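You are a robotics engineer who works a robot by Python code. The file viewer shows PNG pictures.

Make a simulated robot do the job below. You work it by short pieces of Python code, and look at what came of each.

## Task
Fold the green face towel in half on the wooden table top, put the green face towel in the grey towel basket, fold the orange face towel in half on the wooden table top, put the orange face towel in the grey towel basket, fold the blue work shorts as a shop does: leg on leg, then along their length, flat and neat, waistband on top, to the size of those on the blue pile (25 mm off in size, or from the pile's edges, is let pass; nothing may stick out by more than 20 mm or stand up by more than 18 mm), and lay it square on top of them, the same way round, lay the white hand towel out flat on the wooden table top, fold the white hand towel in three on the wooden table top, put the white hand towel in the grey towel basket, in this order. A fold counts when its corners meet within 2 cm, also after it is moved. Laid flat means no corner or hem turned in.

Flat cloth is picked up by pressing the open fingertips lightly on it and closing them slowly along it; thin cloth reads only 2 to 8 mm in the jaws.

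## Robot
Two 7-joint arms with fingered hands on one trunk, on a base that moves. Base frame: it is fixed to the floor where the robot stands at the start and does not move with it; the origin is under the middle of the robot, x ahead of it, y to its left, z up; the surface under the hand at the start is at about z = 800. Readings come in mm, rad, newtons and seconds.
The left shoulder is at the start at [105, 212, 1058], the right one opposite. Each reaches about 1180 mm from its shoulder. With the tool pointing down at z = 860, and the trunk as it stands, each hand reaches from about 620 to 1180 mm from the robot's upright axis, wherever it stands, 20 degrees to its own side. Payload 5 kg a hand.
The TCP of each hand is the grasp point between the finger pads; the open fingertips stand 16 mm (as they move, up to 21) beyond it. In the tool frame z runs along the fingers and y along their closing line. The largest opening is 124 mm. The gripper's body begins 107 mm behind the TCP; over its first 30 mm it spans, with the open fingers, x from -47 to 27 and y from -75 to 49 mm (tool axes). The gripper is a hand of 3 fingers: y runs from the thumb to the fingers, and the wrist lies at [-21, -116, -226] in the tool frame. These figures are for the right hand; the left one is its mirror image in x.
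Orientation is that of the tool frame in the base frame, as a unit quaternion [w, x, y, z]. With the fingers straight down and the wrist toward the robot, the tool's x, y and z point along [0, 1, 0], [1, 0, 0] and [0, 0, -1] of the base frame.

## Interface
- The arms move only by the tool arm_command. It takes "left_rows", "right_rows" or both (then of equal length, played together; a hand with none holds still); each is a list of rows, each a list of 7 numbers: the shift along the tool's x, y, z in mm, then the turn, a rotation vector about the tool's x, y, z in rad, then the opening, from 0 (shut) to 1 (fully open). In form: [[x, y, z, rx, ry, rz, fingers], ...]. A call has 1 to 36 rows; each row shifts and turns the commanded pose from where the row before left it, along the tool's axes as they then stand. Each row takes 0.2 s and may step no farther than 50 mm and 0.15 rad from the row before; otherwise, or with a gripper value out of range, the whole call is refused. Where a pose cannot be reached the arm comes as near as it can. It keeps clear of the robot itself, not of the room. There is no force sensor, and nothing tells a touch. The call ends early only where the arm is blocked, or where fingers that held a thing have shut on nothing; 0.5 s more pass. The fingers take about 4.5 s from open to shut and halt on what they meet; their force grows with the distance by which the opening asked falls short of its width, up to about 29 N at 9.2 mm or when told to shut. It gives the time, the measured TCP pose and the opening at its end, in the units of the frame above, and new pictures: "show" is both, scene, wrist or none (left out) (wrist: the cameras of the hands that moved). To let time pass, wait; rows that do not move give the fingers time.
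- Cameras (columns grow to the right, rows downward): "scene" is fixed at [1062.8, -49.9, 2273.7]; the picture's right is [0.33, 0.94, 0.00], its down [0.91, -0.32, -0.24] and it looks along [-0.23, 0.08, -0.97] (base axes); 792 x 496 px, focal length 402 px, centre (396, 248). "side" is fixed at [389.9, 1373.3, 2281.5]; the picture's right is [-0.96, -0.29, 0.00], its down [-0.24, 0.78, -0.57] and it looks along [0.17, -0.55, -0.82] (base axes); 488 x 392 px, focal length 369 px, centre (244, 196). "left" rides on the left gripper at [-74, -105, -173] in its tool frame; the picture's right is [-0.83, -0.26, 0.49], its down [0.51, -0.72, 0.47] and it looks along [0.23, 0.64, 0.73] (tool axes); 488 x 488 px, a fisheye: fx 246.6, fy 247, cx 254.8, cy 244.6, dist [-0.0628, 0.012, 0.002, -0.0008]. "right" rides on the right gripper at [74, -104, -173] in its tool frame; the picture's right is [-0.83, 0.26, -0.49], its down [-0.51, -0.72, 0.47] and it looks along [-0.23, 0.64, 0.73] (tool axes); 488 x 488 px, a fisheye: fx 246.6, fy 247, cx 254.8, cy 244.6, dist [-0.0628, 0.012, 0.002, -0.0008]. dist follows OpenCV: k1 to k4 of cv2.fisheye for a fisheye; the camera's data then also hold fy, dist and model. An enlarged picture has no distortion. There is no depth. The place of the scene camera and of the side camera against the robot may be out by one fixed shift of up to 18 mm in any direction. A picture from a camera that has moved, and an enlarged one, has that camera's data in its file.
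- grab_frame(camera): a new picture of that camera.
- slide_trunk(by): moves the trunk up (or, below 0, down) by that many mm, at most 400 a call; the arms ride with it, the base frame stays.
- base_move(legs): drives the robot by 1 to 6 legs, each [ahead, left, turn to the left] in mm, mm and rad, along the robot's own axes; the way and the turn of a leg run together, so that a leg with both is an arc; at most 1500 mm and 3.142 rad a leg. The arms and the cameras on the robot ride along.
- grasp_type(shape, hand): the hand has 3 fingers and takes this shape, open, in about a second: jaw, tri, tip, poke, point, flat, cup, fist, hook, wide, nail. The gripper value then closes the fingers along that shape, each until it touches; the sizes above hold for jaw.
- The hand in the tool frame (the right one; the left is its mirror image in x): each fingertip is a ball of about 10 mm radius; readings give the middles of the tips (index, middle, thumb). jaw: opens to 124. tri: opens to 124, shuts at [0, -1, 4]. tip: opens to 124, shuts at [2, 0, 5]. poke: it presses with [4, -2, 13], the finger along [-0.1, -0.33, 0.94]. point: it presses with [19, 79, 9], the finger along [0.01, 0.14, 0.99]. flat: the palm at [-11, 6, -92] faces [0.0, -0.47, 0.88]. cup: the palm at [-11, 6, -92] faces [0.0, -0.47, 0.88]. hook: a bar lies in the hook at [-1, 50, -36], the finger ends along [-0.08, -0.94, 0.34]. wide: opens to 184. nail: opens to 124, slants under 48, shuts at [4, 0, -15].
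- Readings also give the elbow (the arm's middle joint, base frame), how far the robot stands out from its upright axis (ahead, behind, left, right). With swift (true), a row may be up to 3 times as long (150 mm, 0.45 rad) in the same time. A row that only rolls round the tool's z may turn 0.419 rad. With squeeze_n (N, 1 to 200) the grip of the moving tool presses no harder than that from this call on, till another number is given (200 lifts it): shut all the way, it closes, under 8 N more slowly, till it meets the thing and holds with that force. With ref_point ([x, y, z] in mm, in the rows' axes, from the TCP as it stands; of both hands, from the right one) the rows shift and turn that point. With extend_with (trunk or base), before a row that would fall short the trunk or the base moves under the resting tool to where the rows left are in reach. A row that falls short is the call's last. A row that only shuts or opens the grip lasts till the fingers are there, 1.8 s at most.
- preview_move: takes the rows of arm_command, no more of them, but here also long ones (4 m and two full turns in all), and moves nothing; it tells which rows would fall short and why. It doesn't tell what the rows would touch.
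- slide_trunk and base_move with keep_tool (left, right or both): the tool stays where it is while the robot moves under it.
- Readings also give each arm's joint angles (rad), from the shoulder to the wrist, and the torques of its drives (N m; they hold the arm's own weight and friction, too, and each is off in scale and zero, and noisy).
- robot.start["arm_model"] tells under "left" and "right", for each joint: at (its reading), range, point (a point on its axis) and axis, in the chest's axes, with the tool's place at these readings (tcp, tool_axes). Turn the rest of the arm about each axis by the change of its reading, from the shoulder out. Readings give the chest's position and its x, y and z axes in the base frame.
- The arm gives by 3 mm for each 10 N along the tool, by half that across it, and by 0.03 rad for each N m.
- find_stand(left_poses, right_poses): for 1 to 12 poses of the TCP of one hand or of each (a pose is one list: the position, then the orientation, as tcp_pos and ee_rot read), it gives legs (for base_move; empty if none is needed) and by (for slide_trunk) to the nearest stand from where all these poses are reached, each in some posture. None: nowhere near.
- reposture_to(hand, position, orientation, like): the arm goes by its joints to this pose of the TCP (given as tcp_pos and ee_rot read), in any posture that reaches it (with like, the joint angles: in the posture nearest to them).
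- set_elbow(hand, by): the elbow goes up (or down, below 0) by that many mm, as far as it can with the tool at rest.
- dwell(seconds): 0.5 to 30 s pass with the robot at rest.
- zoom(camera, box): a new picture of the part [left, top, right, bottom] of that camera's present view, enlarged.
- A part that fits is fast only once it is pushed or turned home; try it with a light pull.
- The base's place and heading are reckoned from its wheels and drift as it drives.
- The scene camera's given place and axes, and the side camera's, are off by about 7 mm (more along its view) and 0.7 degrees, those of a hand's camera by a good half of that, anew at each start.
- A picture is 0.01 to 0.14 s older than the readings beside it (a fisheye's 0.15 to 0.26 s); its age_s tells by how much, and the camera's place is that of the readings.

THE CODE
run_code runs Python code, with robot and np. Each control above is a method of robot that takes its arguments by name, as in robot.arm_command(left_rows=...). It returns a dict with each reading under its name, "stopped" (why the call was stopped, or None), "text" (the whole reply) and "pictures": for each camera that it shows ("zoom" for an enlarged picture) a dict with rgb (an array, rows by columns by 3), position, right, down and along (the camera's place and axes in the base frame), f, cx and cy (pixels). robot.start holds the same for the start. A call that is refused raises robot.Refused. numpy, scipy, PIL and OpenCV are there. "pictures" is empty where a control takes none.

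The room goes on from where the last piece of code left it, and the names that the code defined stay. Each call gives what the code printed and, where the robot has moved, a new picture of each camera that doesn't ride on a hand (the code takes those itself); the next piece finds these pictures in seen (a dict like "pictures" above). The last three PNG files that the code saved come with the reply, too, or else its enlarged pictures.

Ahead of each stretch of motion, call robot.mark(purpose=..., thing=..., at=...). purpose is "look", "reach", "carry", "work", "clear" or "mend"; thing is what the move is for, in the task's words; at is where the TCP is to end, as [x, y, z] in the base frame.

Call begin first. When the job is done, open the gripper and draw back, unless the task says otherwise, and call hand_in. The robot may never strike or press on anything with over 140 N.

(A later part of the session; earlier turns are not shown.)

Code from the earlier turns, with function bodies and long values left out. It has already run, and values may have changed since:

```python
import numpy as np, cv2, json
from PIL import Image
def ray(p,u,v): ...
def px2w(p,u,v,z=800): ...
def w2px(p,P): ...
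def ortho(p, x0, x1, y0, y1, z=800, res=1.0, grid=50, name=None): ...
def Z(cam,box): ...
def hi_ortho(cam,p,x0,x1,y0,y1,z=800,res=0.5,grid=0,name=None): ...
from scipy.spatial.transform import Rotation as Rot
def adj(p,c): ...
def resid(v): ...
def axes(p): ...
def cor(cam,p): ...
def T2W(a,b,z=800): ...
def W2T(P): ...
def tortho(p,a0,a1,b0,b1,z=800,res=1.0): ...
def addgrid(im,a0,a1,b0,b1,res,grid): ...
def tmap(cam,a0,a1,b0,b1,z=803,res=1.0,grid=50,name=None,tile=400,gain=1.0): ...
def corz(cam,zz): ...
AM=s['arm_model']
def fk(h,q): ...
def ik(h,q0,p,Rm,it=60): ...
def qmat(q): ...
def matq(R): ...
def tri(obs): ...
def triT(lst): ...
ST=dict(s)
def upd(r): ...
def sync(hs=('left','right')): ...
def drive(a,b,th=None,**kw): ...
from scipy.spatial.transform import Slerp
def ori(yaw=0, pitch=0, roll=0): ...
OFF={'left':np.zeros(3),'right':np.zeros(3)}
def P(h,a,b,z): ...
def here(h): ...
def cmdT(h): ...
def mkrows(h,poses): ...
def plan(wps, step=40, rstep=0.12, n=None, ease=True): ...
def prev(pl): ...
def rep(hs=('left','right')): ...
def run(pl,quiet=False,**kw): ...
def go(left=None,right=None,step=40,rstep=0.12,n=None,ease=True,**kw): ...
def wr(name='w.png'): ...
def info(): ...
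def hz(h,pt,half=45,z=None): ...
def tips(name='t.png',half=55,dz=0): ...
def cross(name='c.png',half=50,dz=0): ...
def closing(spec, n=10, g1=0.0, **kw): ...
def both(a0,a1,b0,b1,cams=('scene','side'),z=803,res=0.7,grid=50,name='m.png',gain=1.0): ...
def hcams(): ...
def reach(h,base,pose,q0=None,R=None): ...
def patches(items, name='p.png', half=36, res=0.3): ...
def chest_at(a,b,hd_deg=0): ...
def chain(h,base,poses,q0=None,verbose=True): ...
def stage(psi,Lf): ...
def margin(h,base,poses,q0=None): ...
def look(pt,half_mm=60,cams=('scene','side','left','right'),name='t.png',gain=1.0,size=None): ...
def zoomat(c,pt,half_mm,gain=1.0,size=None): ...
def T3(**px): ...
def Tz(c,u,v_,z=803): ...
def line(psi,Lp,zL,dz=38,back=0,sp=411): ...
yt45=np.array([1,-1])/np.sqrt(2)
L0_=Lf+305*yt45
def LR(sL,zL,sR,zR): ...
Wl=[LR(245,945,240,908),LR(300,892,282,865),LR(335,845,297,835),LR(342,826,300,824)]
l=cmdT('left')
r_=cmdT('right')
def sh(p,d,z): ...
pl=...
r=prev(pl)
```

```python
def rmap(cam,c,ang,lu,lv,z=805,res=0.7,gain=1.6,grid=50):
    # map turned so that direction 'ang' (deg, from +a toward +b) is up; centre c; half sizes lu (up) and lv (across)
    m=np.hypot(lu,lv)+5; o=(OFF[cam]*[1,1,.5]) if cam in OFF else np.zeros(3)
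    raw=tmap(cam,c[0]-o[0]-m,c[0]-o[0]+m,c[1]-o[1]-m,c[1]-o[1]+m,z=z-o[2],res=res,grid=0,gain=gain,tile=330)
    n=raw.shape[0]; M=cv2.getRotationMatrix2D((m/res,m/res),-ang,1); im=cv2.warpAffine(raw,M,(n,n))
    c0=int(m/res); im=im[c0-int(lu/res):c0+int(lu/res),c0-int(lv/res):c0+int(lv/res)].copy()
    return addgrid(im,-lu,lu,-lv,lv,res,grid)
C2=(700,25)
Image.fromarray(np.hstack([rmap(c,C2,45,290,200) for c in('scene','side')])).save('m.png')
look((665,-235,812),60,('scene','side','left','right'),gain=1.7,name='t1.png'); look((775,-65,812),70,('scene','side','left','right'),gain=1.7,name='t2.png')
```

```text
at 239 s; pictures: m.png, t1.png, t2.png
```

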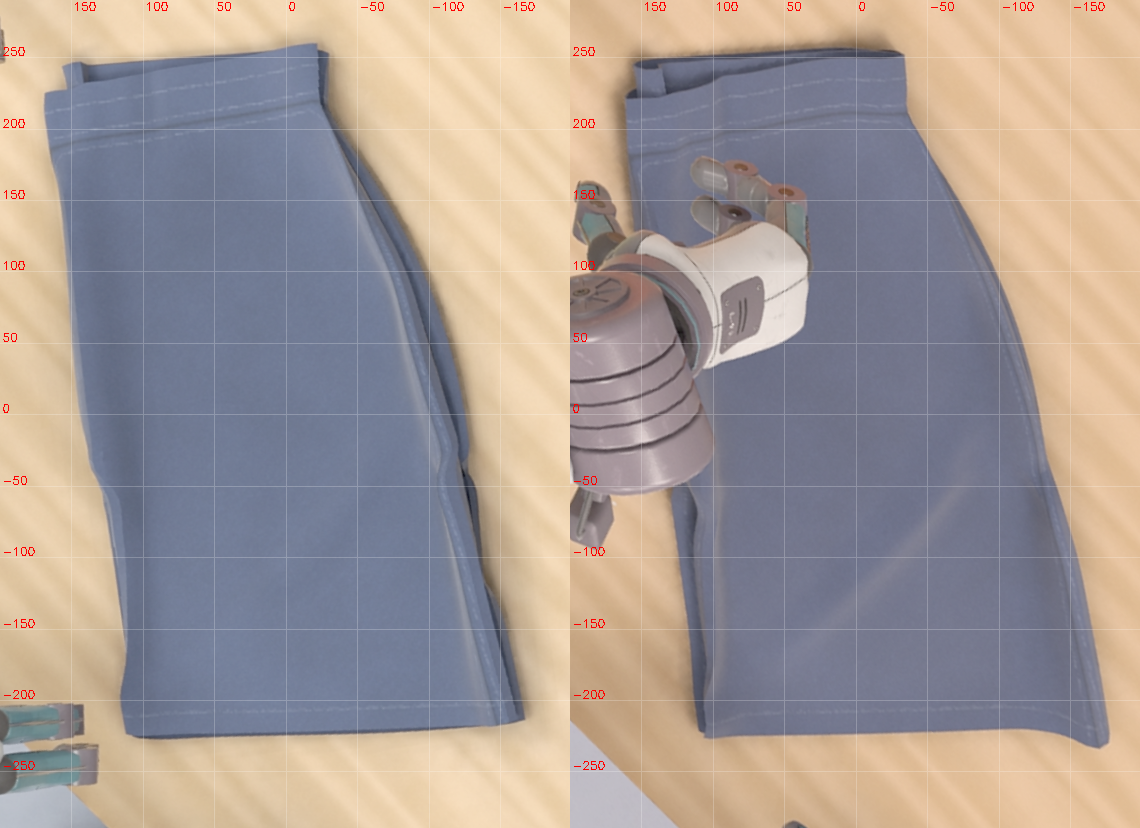

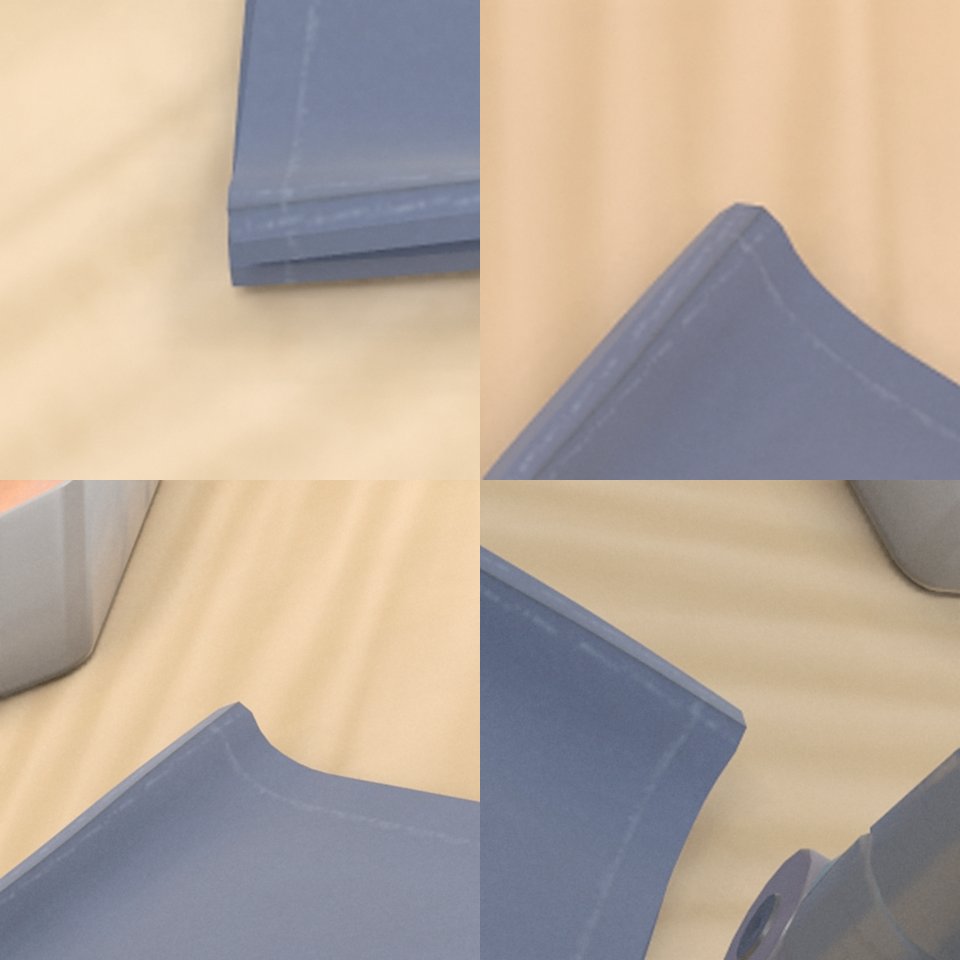

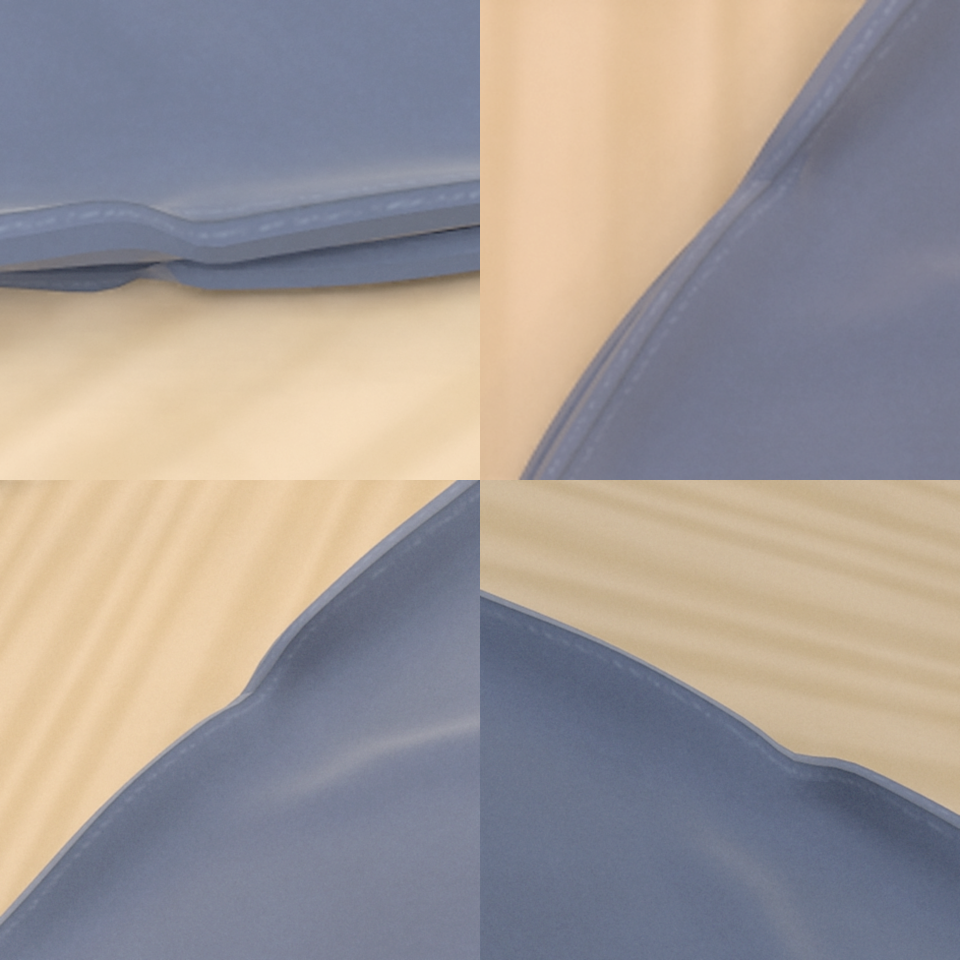

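```python
info()
```

```text
left dz 0.2 at [714.3  310.45 930.2 ] w 51.9 tips [[-7.6, 36.5, 4.8], [16.1, 36.3, 4.8], [0.7, -36.7, 3.8]] tau [5.86, 8.56, 18.2, -2.34, 0.65, 1.77]
right dz -1.0 at [460.   -17.44 929.  ] w 51.2 tips [[9.8, 35.5, 4.3], [-16.0, 35.7, 4.6], [-1.5, -37.5, 3.5]] tau [29.71, 7.84, 15.07, -6.12, -1.04, -0.89]
at 239 s; pictures: none, as the robot has not moved
```

```python
ims=[rmap(c,(700,25),45,290,220,res=0.6) for c in ('scene','side')]
Image.fromarray(np.hstack(ims)).save('a.png')
ims=[rmap(c,(700,25),45,290,220,res=0.6) for c in ('left','right')]
Image.fromarray(np.hstack(ims)).save('b.png')
Image.fromarray(tmap('scene',300,1200,-1000,1000,res=1.4,grid=100,name='c.png',gain=1.2))
```

```text
at 239 s; pictures: a.png, b.png, c.png
```

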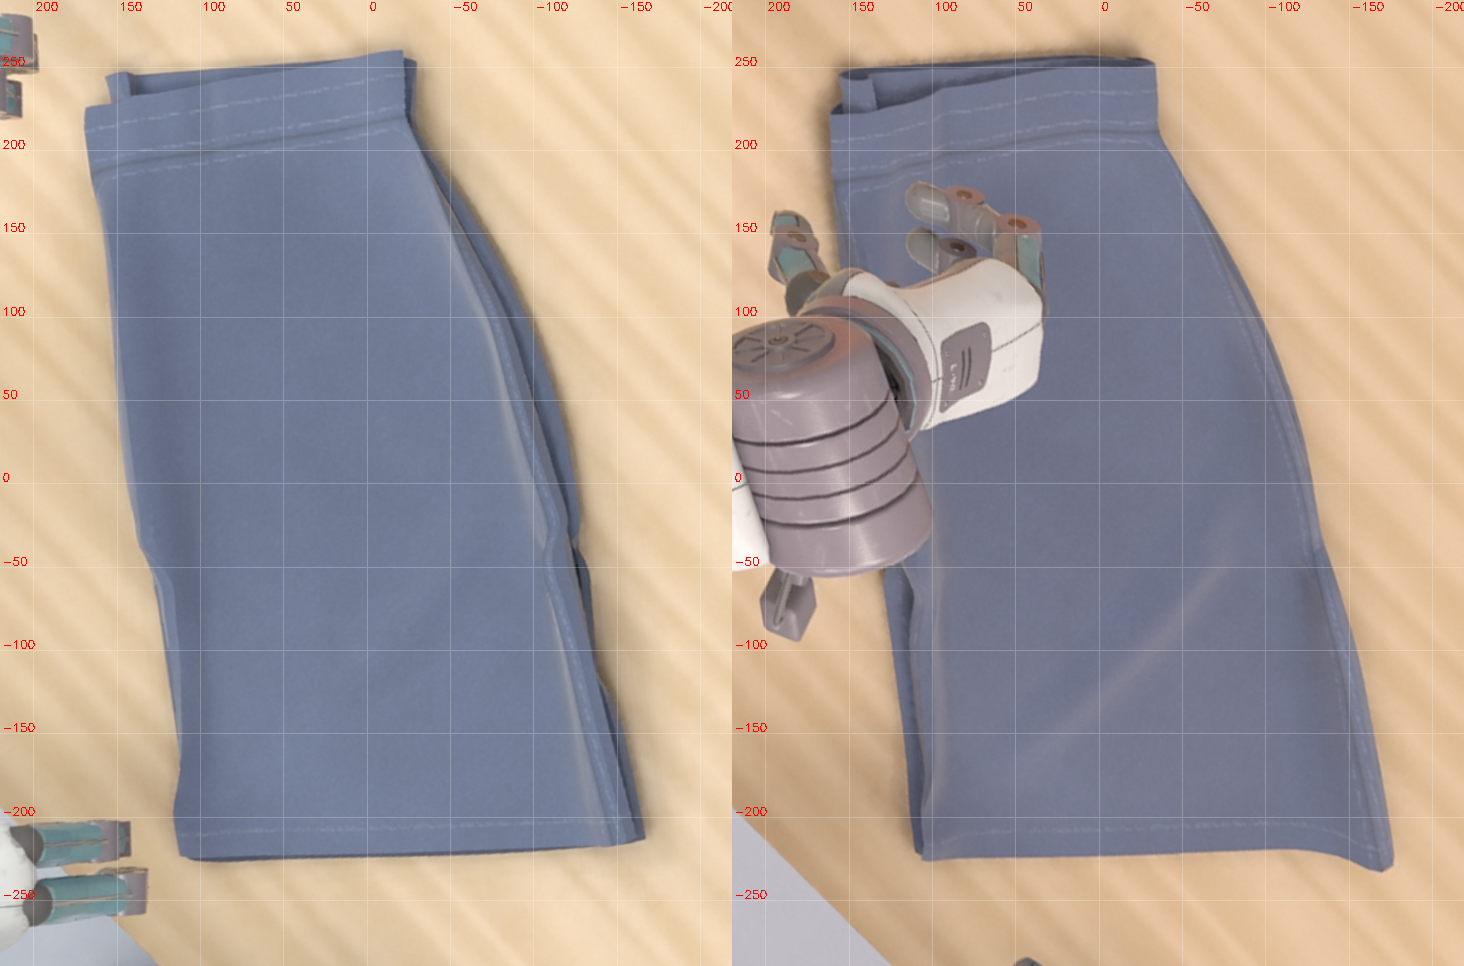

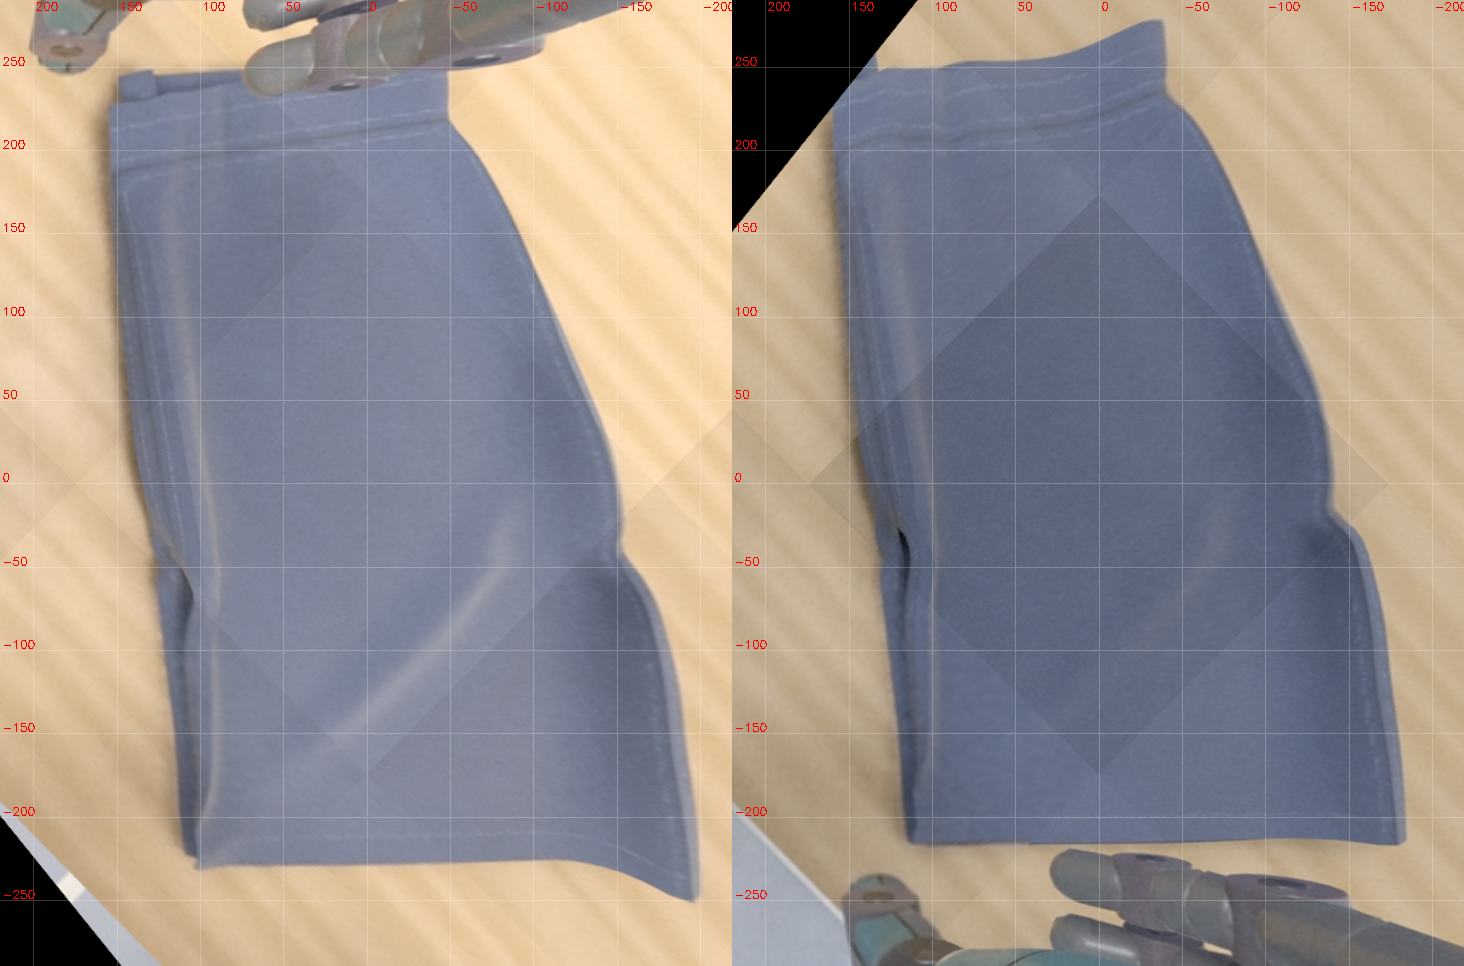

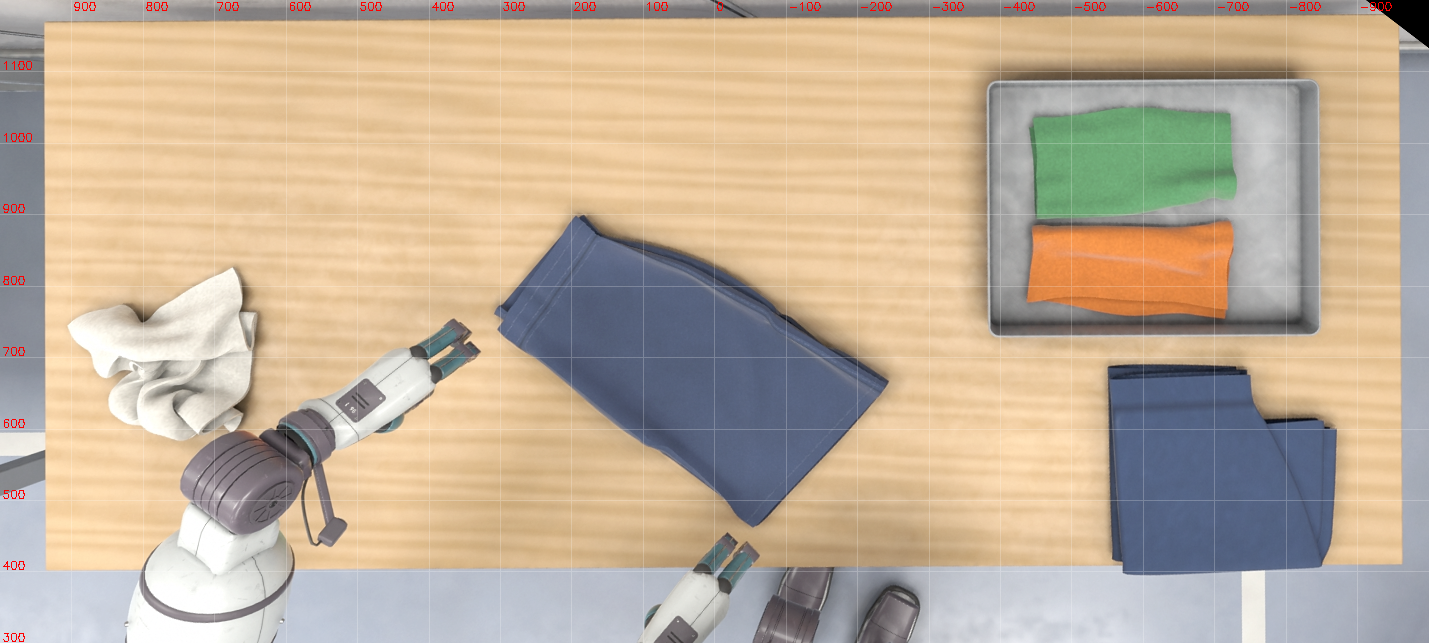

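```python
def U(up,ac): return (700+0.7071*up-0.7071*ac, 25+0.7071*up+0.7071*ac)
def UV(a,b): return (round(0.7071*(a-700)+0.7071*(b-25),1), round(-0.7071*(a-700)+0.7071*(b-25),1))
wr()
look((*U(-215,-150),815),60,name='t.png',gain=1.6)
```

```text
at 239 s; pictures: w.png, t.png
```

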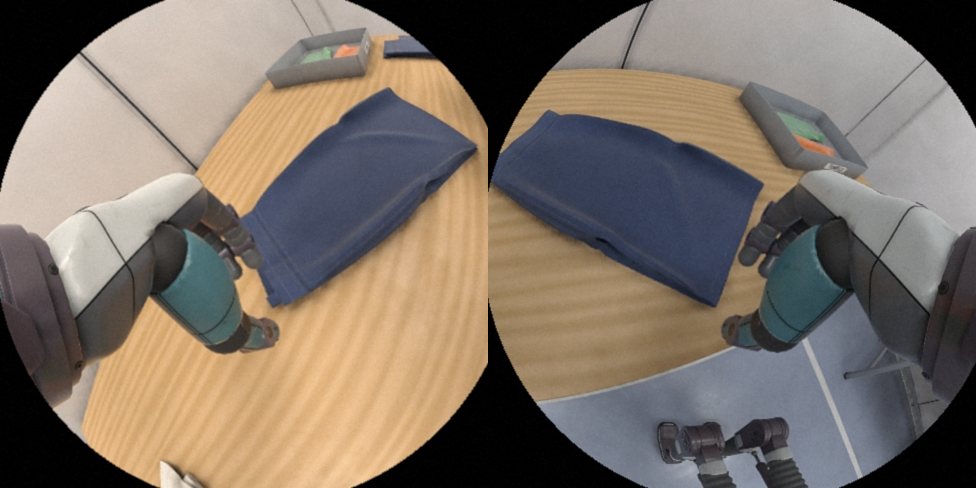

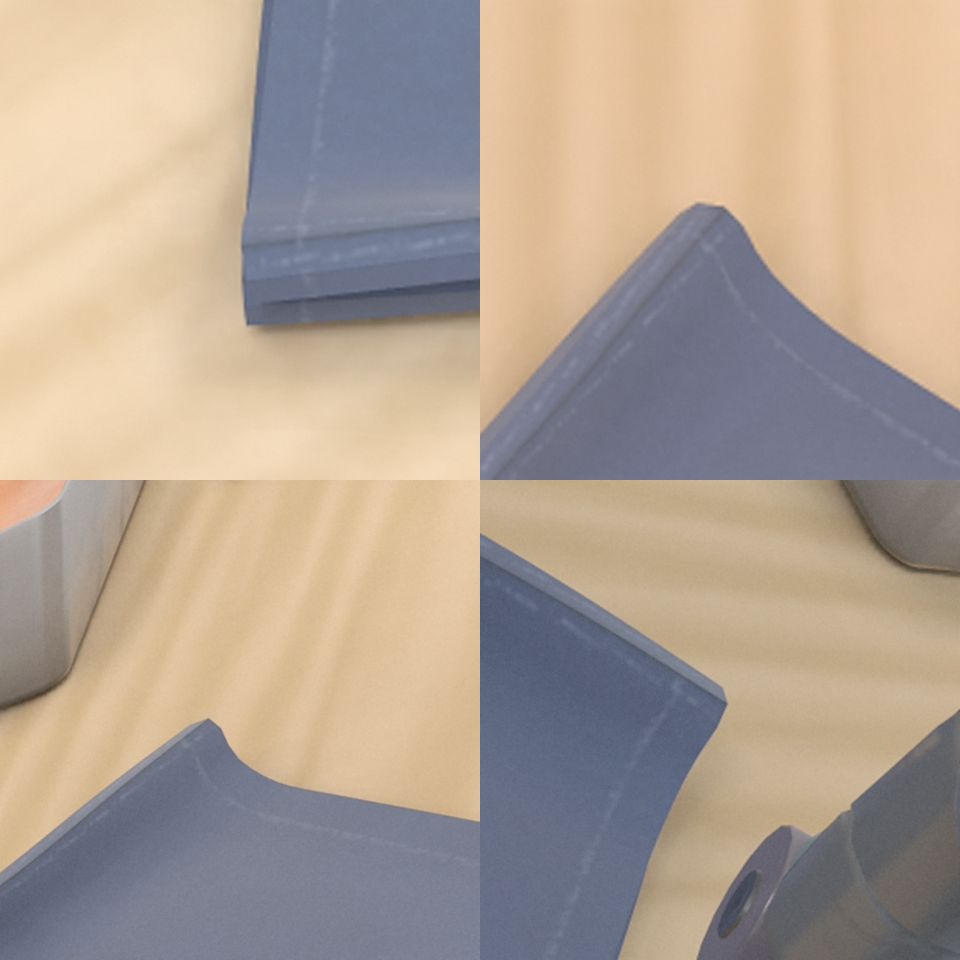

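```python
X=T3(scene=(243,245),side=(243,207),left=(209,238),right=(246,222)); print(X,UV(*X[0][:2]))
look((*U(-30,125),810),70,name='t.png',gain=1.8)
look((*U(-30,-115),810),70,name='t2.png',gain=1.8)
look((*U(-215,105),810),50,name='t3.png',gain=1.8)
```

```text
(array([ 656.4, -234.5,  828.8]), [0.8, 1.9, 4.0, 4.9]) (np.float64(-214.3), np.float64(-152.7))
at 239 s; pictures: t.png, t2.png, t3.png
```

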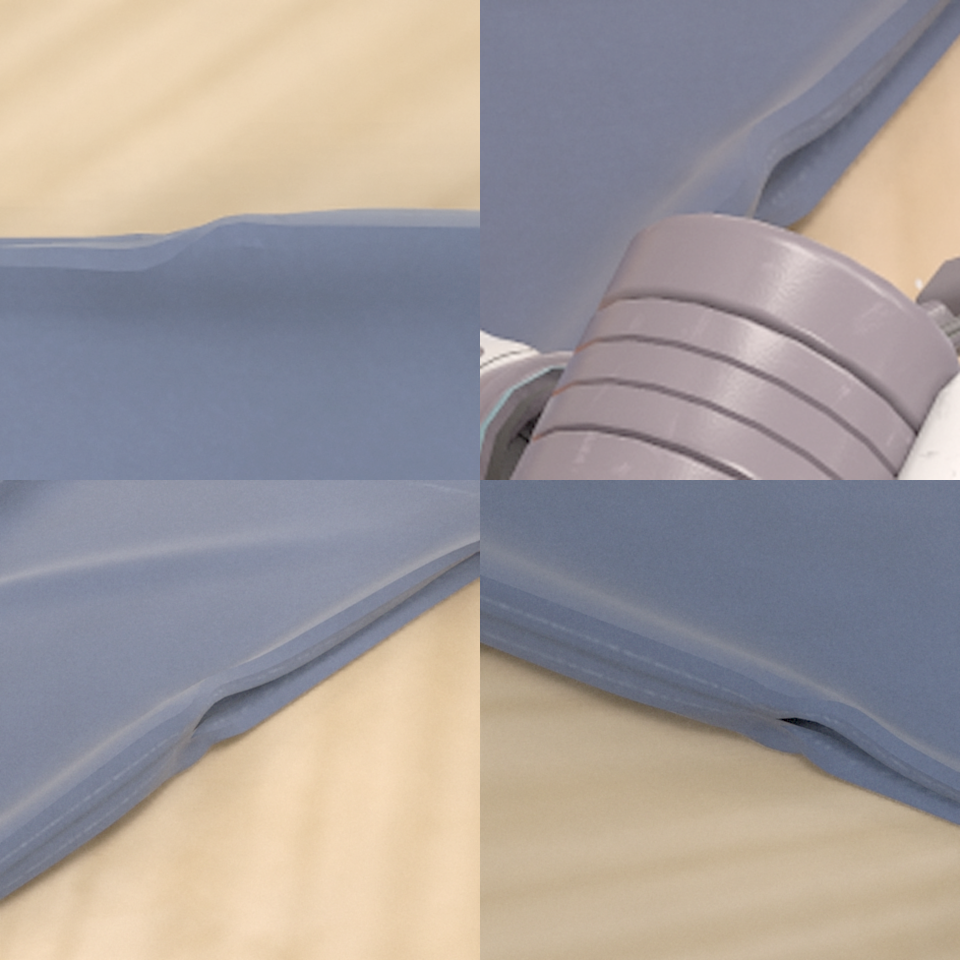

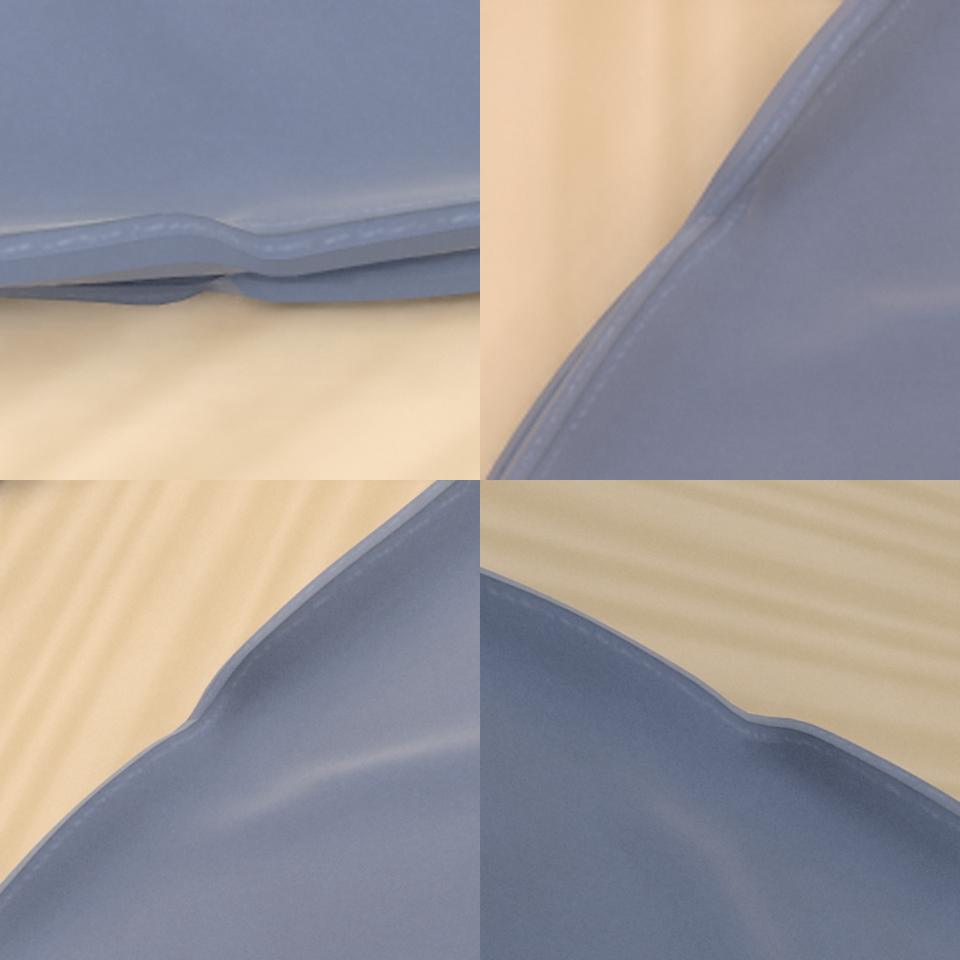

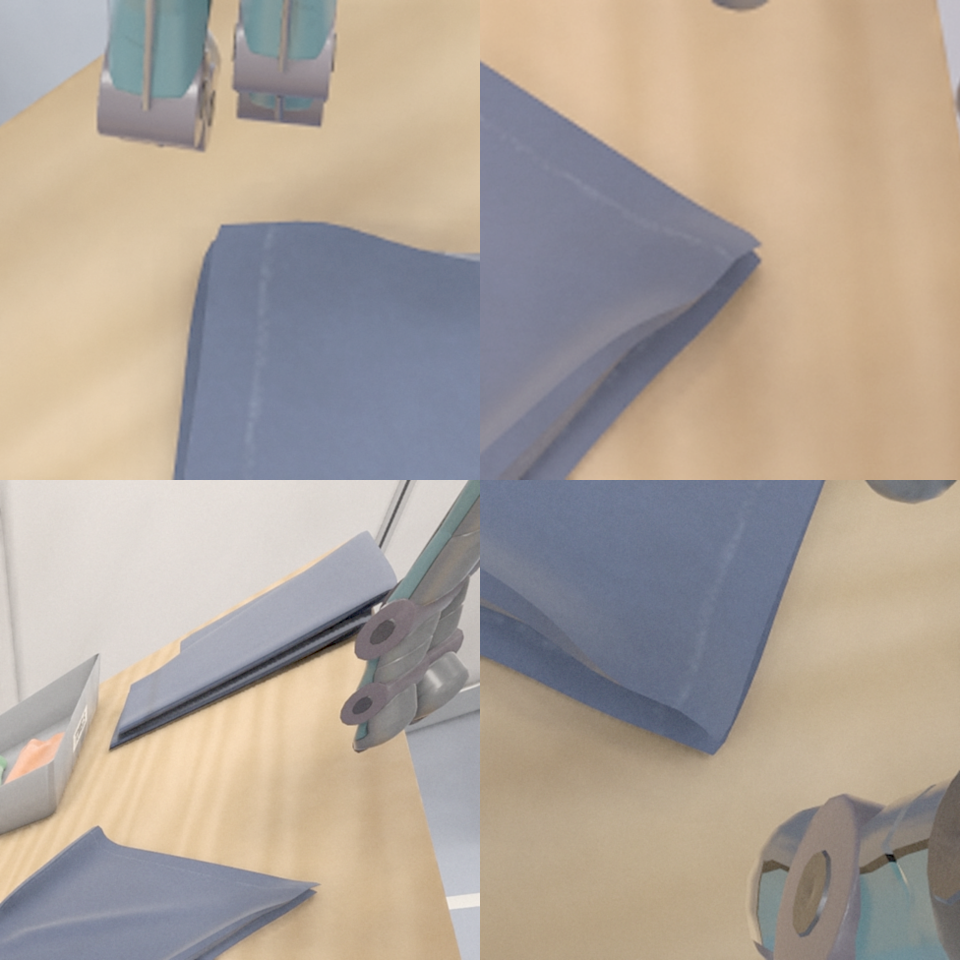

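```python
ims=[rmap(c,U(225,70),45,70,130,res=0.36,grid=20,gain=1.9) for c in ('scene','side','left','right')]
Image.fromarray(np.vstack([np.hstack(ims[:2]),np.hstack(ims[2:])])).save('a.png')
both(380,760,-900,-520,z=822,res=0.55,name='b.png',gain=1.7)
print([k for k in ST.keys()])
print({k:v for k,v in ST.items() if 'trunk' in k or 'chest' in k or 'stands' in k})
print(robot.start['text'][:2500])
```

```text
['stopped', 'text', 'clock', 'left_tcp_pos', 'left_ee_rot', 'left_width', 'left_shape', 'left_fingertips', 'left_joint angles', 'left_joint torques', 'left_elbow', 'right_tcp_pos', 'right_ee_rot', 'right_width', 'right_shape', 'right_fingertips', 'right_joint angles', 'right_joint torques', 'right_elbow', 'trunk travel left (down, up)', 'robot x, y, heading', 'stands out', 'chest position', 'chest axes', 'pictures', 'arm_model', "left joints allow a turn about the tool's z of", "right joints allow a turn about the tool's z of", 'stopped in row 9 (left hand)']
{'trunk travel left (down, up)': [-248.0, 316.0], 'stands out': [620.0, 300.0, 800.0, 290.0], 'chest position': [73.7, -100.1, 1072.4], 'chest axes': [[0.7876, -0.0994, -0.6082], [0.1252, 0.9921, 0.0], [0.6034, -0.0762, 0.7938]]}
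clock: 0.0
left_tcp_pos: [498.9, 590.6, 1135.1]
left_ee_rot: [-0.003, 0.707, 0.707, -0.002]
left_width: 123.8
left_shape: jaw
left_fingertips: [[-9.0, 70.8, 4.0], [16.2, 71.0, 5.2], [0.7, -71.1, 2.0]]
left_joint angles: [-0.387, 1.44, 1.838, 1.957, 1.642, -1.71, 0.262]
left_joint torques: [9.22, 19.12, 13.88, -5.47, -0.11, 1.95, 0.27]
left_elbow: [77.0, 691.0, 1053.1]
right_tcp_pos: [600.2, 58.3, 1144.0]
right_ee_rot: [0.001, 0.707, 0.707, 0.004]
right_width: 123.8
right_shape: jaw
right_fingertips: [[9.8, 70.9, 3.4], [-16.0, 73.1, 5.1], [0.3, -72.3, 1.4]]
right_joint angles: [2.705, 0.466, -1.342, 2.028, 1.496, -1.77, 1.539]
right_joint torques: [34.45, -0.89, 14.83, -9.51, -1.34, 0.13, 0.01]
right_elbow: [495.2, -395.9, 1268.9]
trunk travel left (down, up): [-247.0, 317.0]
robot x, y, heading: [-1.6, -2.0, 0.002]
stands out: [690.0, 300.0, 760.0, 480.0]
chest position: [89.3, 0.1, 1070.5]
chest axes: [[0.7928, -0.0001, -0.6094], [0.0001, 1.0, 0.0], [0.6094, -0.0001, 0.7928]]
at 239 s; pictures: a.png, b.png
```

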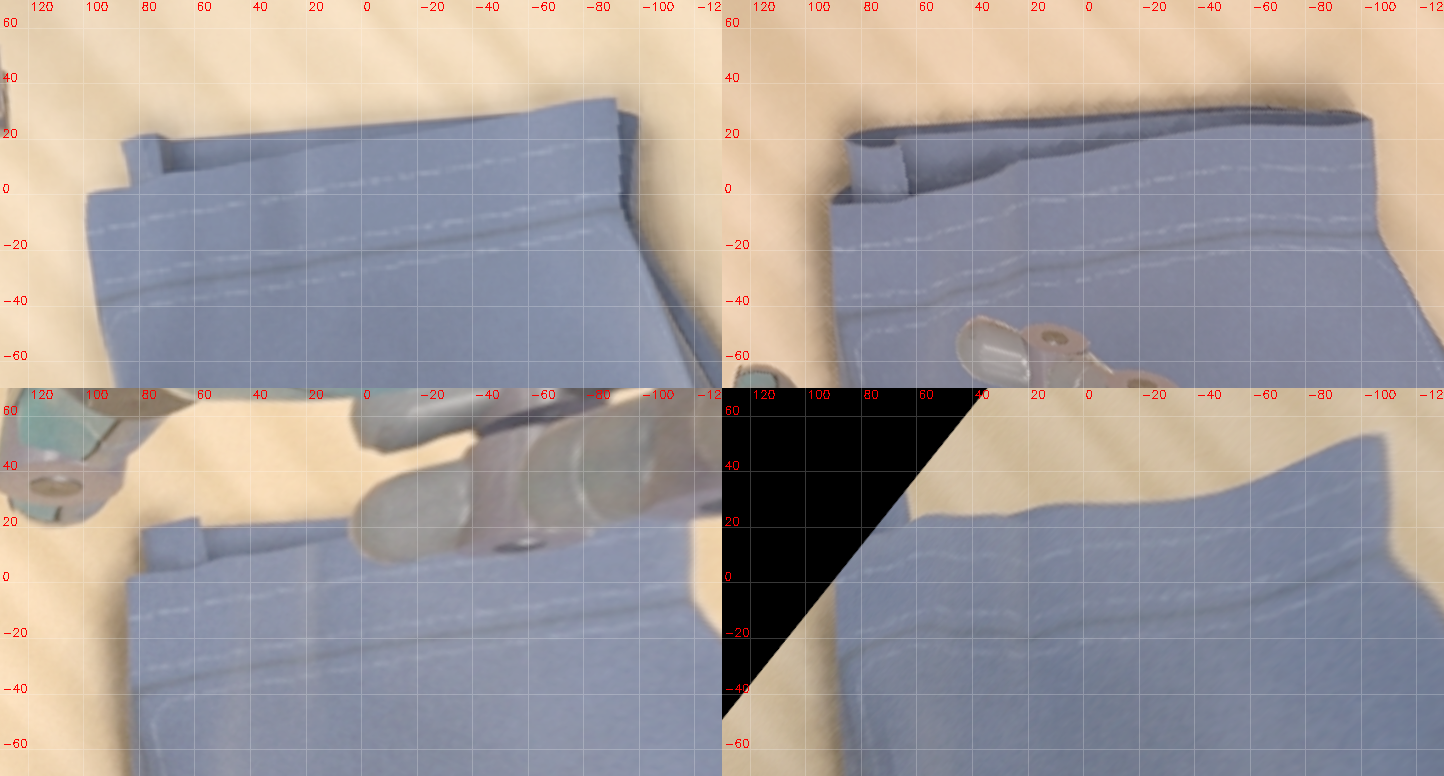

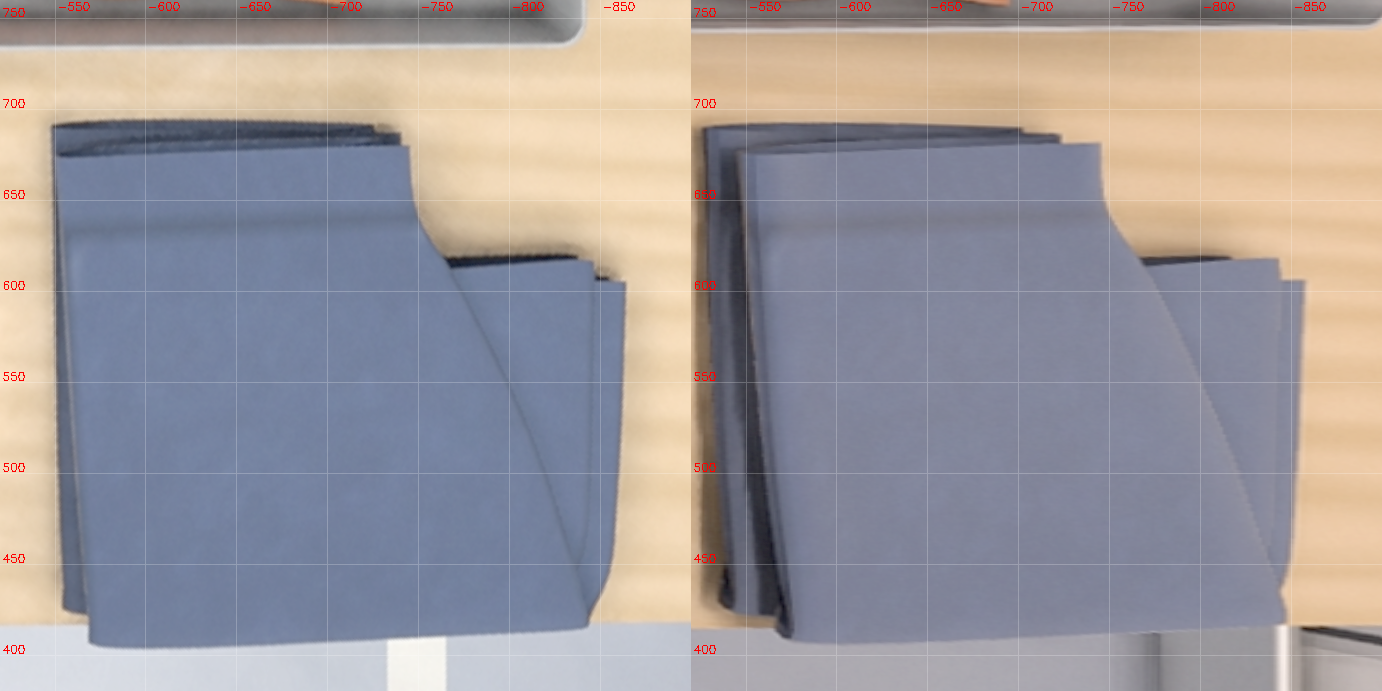

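```python
print(ST['clock'])
def ch2(h,seq,q0=None,dz=0,verbose=False,sub=4):
    # seq: [(base(a,b,hd), (a,b,z), R)]
    q=np.array(ST[h+'_joint angles'] if q0 is None else q0); rg=np.array(AM[h]['range']); w=9; prevs=None
    for base,p,R in seq:
        steps=[(base,p,R)] if prevs is None else [(tuple(np.array(prevs[0])*(1-s)+np.array(base)*s),np.array(prevs[1])*(1-s)+np.array(p)*s,Slerp([0,1],Rot.from_matrix([prevs[2],R]))(s).as_matrix()) for s in np.linspace(0,1,sub+1)[1:]]
        for bs,pp,RR in steps:
            cp,ca=chest_at(*bs); cp=cp+[0,0,dz]
            q,e=ik(h,q,ca.T@(T2W(*pp)-cp),ca.T@RR,60)
            m=np.minimum(q-rg[:,0],rg[:,1]-q); w=min(w,m.min() if e<2 else -e/500)
        if verbose: print('  ',h,np.round(base),np.round(pp),'err %.0f margin %.2f j%d'%(e,m.min(),m.argmin()+1),q.round(2),W2T(ca@fk(h,q)[2][3]+cp).round())
        prevs=(base,p,R)
    return w,q
def oriH(yaw,pitch,roll):  # roll first, then pitch about the line between the hands
    return ori(yaw,pitch,roll)
AX=49.5
pL=U(225-10,70+62); pR=U(225-2,70-75); print(pL,pR)
b0=(-38,-80,-24.6)
for base in [(0,-80,15),(0,-80,25),(40,-80,20),(40,-80,30),(40,-160,25),(40,-160,35),(40,-250,30),(40,0,10),(40,0,20),(0,0,15),(40,100,5),(40,100,15)]:
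    out=[]
    for h,p,ro,p0,pm in (('left',pL,-15,(714,310,930),(735,310,930)),('right',pR,15,(460,-17,930),(640,-20,930))):
        seq=[(b0,p0,ori(-45)),(b0,pm,ori(-5)),(base,pm,ori(-5)),(base,(*p,880),ori(AX,2,ro))]
        w1,q=ch2(h,seq)
        w2,q=ch2(h,[(base,(*p,880),ori(AX,2,ro)),(base,(*p,815),ori(AX,2,ro))],q)
        p2=(p[0]-100,p[1]-120,1050); p3=(p[0]-150,p[1]-175,1320)
        w3,q=ch2(h,[(base,(*p,815),ori(AX,2,ro)),(base,p2,ori(AX-10,10,ro)),(base,p3,ori(base[2],30,ro))],q)
        out+=[w1,w2,w3]
    print(base,np.round(out,2))
```

```text
238.9
(758.6893, 270.3637) (861.2188, 179.1478)
(0, -80, 15) [0.21 0.19 0.12 0.18 0.33 0.25]
(0, -80, 25) [-0.08 -0.08 -0.14  0.12  0.4   0.35]
(40, -80, 20) [0.15 0.13 0.05 0.09 0.38 0.32]
(40, -80, 30) [-0.15 -0.15 -0.22 -0.03  0.79  0.34]
(40, -160, 25) [0.14 0.13 0.11 0.16 0.42 0.33]
(40, -160, 35) [-0.17 -0.17 -0.17  0.06  0.84  0.37]
(40, -250, 30) [0.12 0.11 0.11 0.18 0.43 0.33]
(40, 0, 10) [0.24 0.23 0.09 0.09 0.31 0.27]
(40, 0, 20) [-0.02 -0.02 -0.15 -0.03  0.39  0.34]
(0, 0, 15) [ 0.08  0.07 -0.07  0.13  0.31  0.28]
(40, 100, 5) [ 0.15  0.14 -0.08  0.06  0.29  0.26]
(40, 100, 15) [-0.12 -0.12 -0.29 -0.05  0.32  0.3 ]
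at 239 s; pictures: none, as the robot has not moved
```

```python
base=(10,-110,16)
Q={}
for h,p,ro,p0,pm in (('left',pL,-15,(714,310,930),(735,310,930)),('right',pR,15,(460,-17,930),(660,0,930))):
    sg=1 if h=='left' else -1
    c=np.array([base[0]+720*np.cos(np.radians(16)),base[1]+720*np.sin(np.radians(16))]); lat=np.array([-np.sin(np.radians(16)),np.cos(np.radians(16))])
    top=c+lat*(30+sg*68.5)
    seq=[(b0,p0,ori(-45)),(b0,pm,ori(-5)),(base,pm,ori(-5)),(base,(*p,880),ori(AX,2,ro)),(base,(*p,815),ori(AX,2,ro)),
         (base,(p[0]-60,p[1]-70,1050),ori(AX-10,10,ro)),(base,(*top,1320),ori(16,30,ro))]
    w,q=ch2(h,seq,verbose=True); Q[h]=q; print(h,w)
for B in [(-200,-650,0),(-200,-700,0),(-240,-700,0),(-160,-700,0),(-200,-760,0),(-240,-650,0),(-200,-700,-5),(-200,-700,5)]:
    out=[]
    for h,ro,b in (('left',-15,-583),('right',15,-720)):
        for pt in (30,10):
            seq=[(B,(B[0]+720,b,1320),ori(2,30,ro)),(B,(690,b,1290),ori(2,pt,ro)),(B,(600,b,1230),ori(2,pt,ro)),(B,(420,b,1060),ori(2,pt/2,ro)),(B,(640,b,840),ori(2,2,ro))]
            w,q=ch2(h,seq,Q[h]); out.append(w)
    print(B,np.round(out,2))
```

```text
left [-38. -80. -25.] [714 310 930] err 0 margin 0.46 j1 [-0.69  1.27  1.61  1.84  1.82 -1.24 -0.4 ] [ 240.  538. 1037.]
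   left [-38. -80. -25.] [735. 310. 930.] err 0 margin 0.45 j1 [-0.7   1.27  1.62  2.    1.33 -1.26  0.48] [ 242.  537. 1039.]
   left [  10 -110   16] [735. 310. 930.] err 0 margin 0.38 j2 [-0.71  2.19  1.5   1.83  1.37 -1.08  0.58] [ 237.  558. 1121.]
   left [  10 -110   16] [759. 270. 880.] err 0 margin 0.24 j2 [-0.73  2.32  1.39  1.94  0.96 -1.38  1.88] [ 295.  529. 1120.]
   left [  10 -110   16] [759. 270. 815.] err 0 margin 0.23 j2 [-0.75  2.34  1.28  1.94  0.88 -1.3   1.97] [ 302.  526. 1110.]
   left [  10 -110   16] [ 699.  200. 1050.] err 0 margin 0.24 j2 [-0.64  2.32  1.67  2.11  1.04 -1.59  1.73] [ 287.  526. 1161.]
   left [  10 -110   16] [ 675.  183. 1320.] err 0 margin 0.25 j2 [-0.51  2.31  2.01  1.98  1.15 -1.43  1.18] [ 261.  524. 1212.]
left 0.2264168970212208
   right [-38. -80. -25.] [460 -17 930] err 0 margin 0.18 j6 [ 2.68 -0.18 -1.58  2.03  1.57 -1.82  2.52] [ 397. -379. 1264.]
   right [-38. -80. -25.] [660.   0. 930.] err 0 margin 0.26 j6 [ 2.15 -0.13 -1.31  1.71  0.88 -1.74  1.33] [ 434. -423. 1035.]
   right [  10 -110   16] [660.   0. 930.] err 0 margin 0.23 j6 [ 2.43  0.69 -1.56  2.22  1.16 -1.78  1.82] [ 613. -449. 1139.]
   right [  10 -110   16] [861. 179. 880.] err 0 margin 0.31 j6 [ 1.59 -0.04 -0.21  1.41  0.59 -1.7  -0.02] [ 551. -147.  807.]
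   right [  10 -110   16] [861. 179. 815.] err 0 margin 0.30 j2 [ 1.5  -0.1  -0.13  1.41  0.49 -1.66 -0.13] [ 517. -130.  770.]
   right [  10 -110   16] [ 801.  109. 1050.] err 0 margin 0.24 j6 [ 1.73  0.21 -0.35  1.76  0.8  -1.77  0.42] [ 606. -250.  867.]
   right [  10 -110   16] [ 713.   51. 1320.] err 0 margin 0.23 j6 [ 2.31  0.5  -0.71  1.96  0.87 -1.78  1.06] [ 636. -370. 1125.]
right 0.18334482171811817
(-200, -650, 0) [ 0.1 -0.1  0.1  0.2]
(-200, -700, 0) [0.08 0.05 0.13 0.22]
(-240, -700, 0) [ 0.11 -0.09  0.03  0.22]
(-160, -700, 0) [-0.03  0.1   0.05  0.14]
(-200, -760, 0) [0.09 0.1  0.14 0.22]
(-240, -650, 0) [ 0.05 -0.19  0.06  0.22]
(-200, -700, -5) [0.05 0.13 0.09 0.22]
(-200, -700, 5) [ 0.06 -0.17  0.09  0.18]
at 239 s; pictures: none, as the robot has not moved
```

```python
print(np.array(AM['right']['range']).round(2).T, np.array(AM['left']['range']).round(2).T)
def ike(h,q0,p,Rm,ez,cp,ca,it=150):
    # as ik, with the elbow height ez as a seventh aim; no clipping
    q=np.array(q0,float)
    for _ in range(it):
        pp,RR,pts,axs=fk(h,q); el=ca@pts[3]+cp
        e=np.r_[p-pp,300*Rot.from_matrix(Rm@RR.T).as_rotvec(),ez-el[2]]
        if np.linalg.norm(e)<0.5: break
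        Je=np.zeros(7); Je[:3]=(np.cross(axs[:3],pts[3]-pts[:3])@ca.T)[:,2]
        J=np.vstack([np.cross(axs,pp-pts).T,300*axs.T,Je])
        dq=J.T@np.linalg.solve(J@J.T+25*np.eye(7),e); dq*=min(1,0.2/np.abs(dq).max()); q=q+dq
    return q,np.linalg.norm(e)
def scan(h,base,p,R,ezs=(950,1020,1090,1160,1230),dz=0,q0=None):
    cp,ca=chest_at(*base); cp=cp+[0,0,dz]; rg=np.array(AM[h]['range']); q=np.array(ST[h+'_joint angles'] if q0 is None else q0); s=''
    for ez in ezs[::-1]:
        q1,e=ike(h,q,ca.T@(T2W(*p)-cp),ca.T@R,ez,cp,ca)
        m=np.minimum(q1-rg[:,0],rg[:,1]-q1)
        if e<2: q=q1; s+=' %d:%.2f(j%d)'%(ez,m.min(),m.argmin()+1)
        else: s+=' %d:--'%ez
    return s
for base in [(10,-110,16),(40,-160,25),(40,-250,30),(50,-330,35),(50,-400,40)]:
    print(base,'R',scan('right',base,(*pR,815),ori(AX,2,15)))
    print(base,'L',scan('left',base,(*pL,815),ori(AX,2,-15)))
```

```text
[[-1.15 -0.4  -2.57  0.03 -2.86 -2.01 -3.  ]
 [ 2.97  2.57  2.57  2.51  2.86  2.01  3.  ]] [[-1.15 -0.4  -2.57  0.03 -2.86 -2.01 -3.  ]
 [ 2.97  2.57  2.57  2.51  2.86  2.01  3.  ]]
(10, -110, 16) R  1230:0.17(j3) 1160:0.48(j1) 1090:0.66(j1) 1020:0.84(j1) 950:0.87(j2)
(10, -110, 16) L  1230:-2.40(j1) 1160:-2.59(j1) 1090:-2.80(j1) 1020:-3.03(j1) 950:-3.25(j1)
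(40, -160, 25) R  1230:0.18(j3) 1160:0.46(j1) 1090:0.65(j1) 1020:0.85(j1) 950:0.96(j4)
(40, -160, 25) L  1230:-2.44(j1) 1160:-2.61(j1) 1090:-2.81(j1) 1020:-3.02(j1) 950:-3.22(j1)
(40, -250, 30) R  1230:0.15(j3) 1160:0.46(j1) 1090:0.65(j1) 1020:0.85(j1) 950:0.96(j6)
(40, -250, 30) L  1230:-2.44(j1) 1160:-2.62(j1) 1090:-2.81(j1) 1020:-3.02(j1) 950:-3.22(j1)
(50, -330, 35) R  1230:0.11(j3) 1160:0.45(j3) 1090:0.65(j1) 1020:0.85(j1) 950:0.94(j2)
(50, -330, 35) L  1230:-2.45(j1) 1160:-2.63(j1) 1090:-2.82(j1) 1020:-3.01(j1) 950:-3.21(j1)
(50, -400, 40) R  1230:0.03(j3) 1160:0.41(j3) 1090:0.65(j1) 1020:0.85(j1) 950:0.91(j2)
(50, -400, 40) L  1230:-2.47(j1) 1160:-2.64(j1) 1090:-2.82(j1) 1020:-3.01(j1) 950:-3.19(j1)
at 239 s; pictures: none, as the robot has not moved
```

```python
def scan(h,base,p,R,q0,ezs=(900,980,1060,1140,1220),dz=0,full=False):
    cp,ca=chest_at(*base); cp=cp+[0,0,dz]; rg=np.array(AM[h]['range']); s=''
    pp,RR=ca.T@(T2W(*p)-cp),ca.T@R
    q0,e=ik(h,q0,pp,RR,200); z0=(ca@fk(h,q0)[2][3]+cp)[2]
    for ez in ezs:
        q=q0
        for z in np.linspace(z0,ez,int(abs(ez-z0)/25)+2)[1:]: q,e=ike(h,q,pp,RR,z,cp,ca,25)
        m=np.minimum(q-rg[:,0],rg[:,1]-q)
        s+=(' %d:%.2f(j%d)'%(ez,m.min(),m.argmin()+1) if e<2 else ' %d:--'%ez)
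        if full: print('   ',ez,round(e),q.round(2),W2T(ca@fk(h,q)[2][3]+cp).round())
    return s
qR=[1.5,-0.1,-0.13,1.41,0.49,-1.66,-0.13]; qL=[-0.75,2.34,1.28,1.94,0.88,-1.3,1.97]
scan('right',(10,-110,16),(*pR,815),ori(AX,2,15),qR,full=True)
for base in [(10,-110,16),(40,-160,25),(40,-250,30),(50,-330,35)]:
    print(base,'R',scan('right',base,(*pR,815),ori(AX,2,15),qR))
    print(base,'L',scan('left',base,(*pL,815),ori(AX,2,-15),qL))
print(ST['left_joint angles'],ST['right_joint angles'],W2T(ST['left_elbow']),W2T(ST['right_elbow']))
```

```text
900 0 [ 1.82  0.41 -0.99  1.41  1.18 -1.17  0.31] [ 618. -328.  900.]
    980 0 [ 2.02  0.49 -1.33  1.41  1.38 -0.96  0.38] [ 636. -356.  980.]
    1060 0 [ 2.23  0.51 -1.66  1.41  1.59 -0.76  0.41] [ 642. -360. 1060.]
    1140 0 [ 2.44  0.46 -2.    1.41  1.85 -0.56  0.36] [ 638. -342. 1140.]
    1220 0 [ 2.63  0.34 -2.35  1.41  2.35 -0.36  0.09] [ 620. -295. 1220.]
(10, -110, 16) R  900:0.81(j2) 980:0.90(j2) 1060:0.74(j1) 1140:0.53(j1) 1220:0.22(j3)
(10, -110, 16) L  900:-0.26(j1) 980:-0.02(j1) 1060:0.24(j1) 1140:0.20(j2) 1220:0.10(j2)
(40, -160, 25) R  900:-0.30(j2) 980:-0.39(j2) 1060:-0.41(j2) 1140:-0.35(j2) 1220:-0.23(j2)
(40, -160, 25) L  900:-0.22(j1) 980:0.01(j1) 1060:0.14(j2) 1140:0.10(j2) 1220:0.00(j2)
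(40, -250, 30) R  900:-0.25(j2) 980:-0.35(j2) 1060:-0.37(j2) 1140:-0.31(j2) 1220:-0.18(j2)
(40, -250, 30) L  900:-0.21(j1) 980:0.01(j1) 1060:0.12(j2) 1140:0.08(j2) 1220:-0.03(j2)
(50, -330, 35) R  900:-0.21(j2) 980:-0.31(j2) 1060:-0.33(j2) 1140:-0.27(j2) 1220:-0.13(j2)
(50, -330, 35) L  900:-0.20(j1) 980:0.01(j1) 1060:0.07(j2) 1140:0.03(j2) 1220:-0.08(j2)
[-0.689, 1.262, 1.618, 1.888, 1.808, -1.236, -0.356] [2.686, -0.134, -1.576, 2.093, 1.576, -1.826, 2.529] [ 237.32  538.64 1036.9 ] [ 390.75 -399.82 1268.8 ]
at 239 s; pictures: none, as the robot has not moved
```

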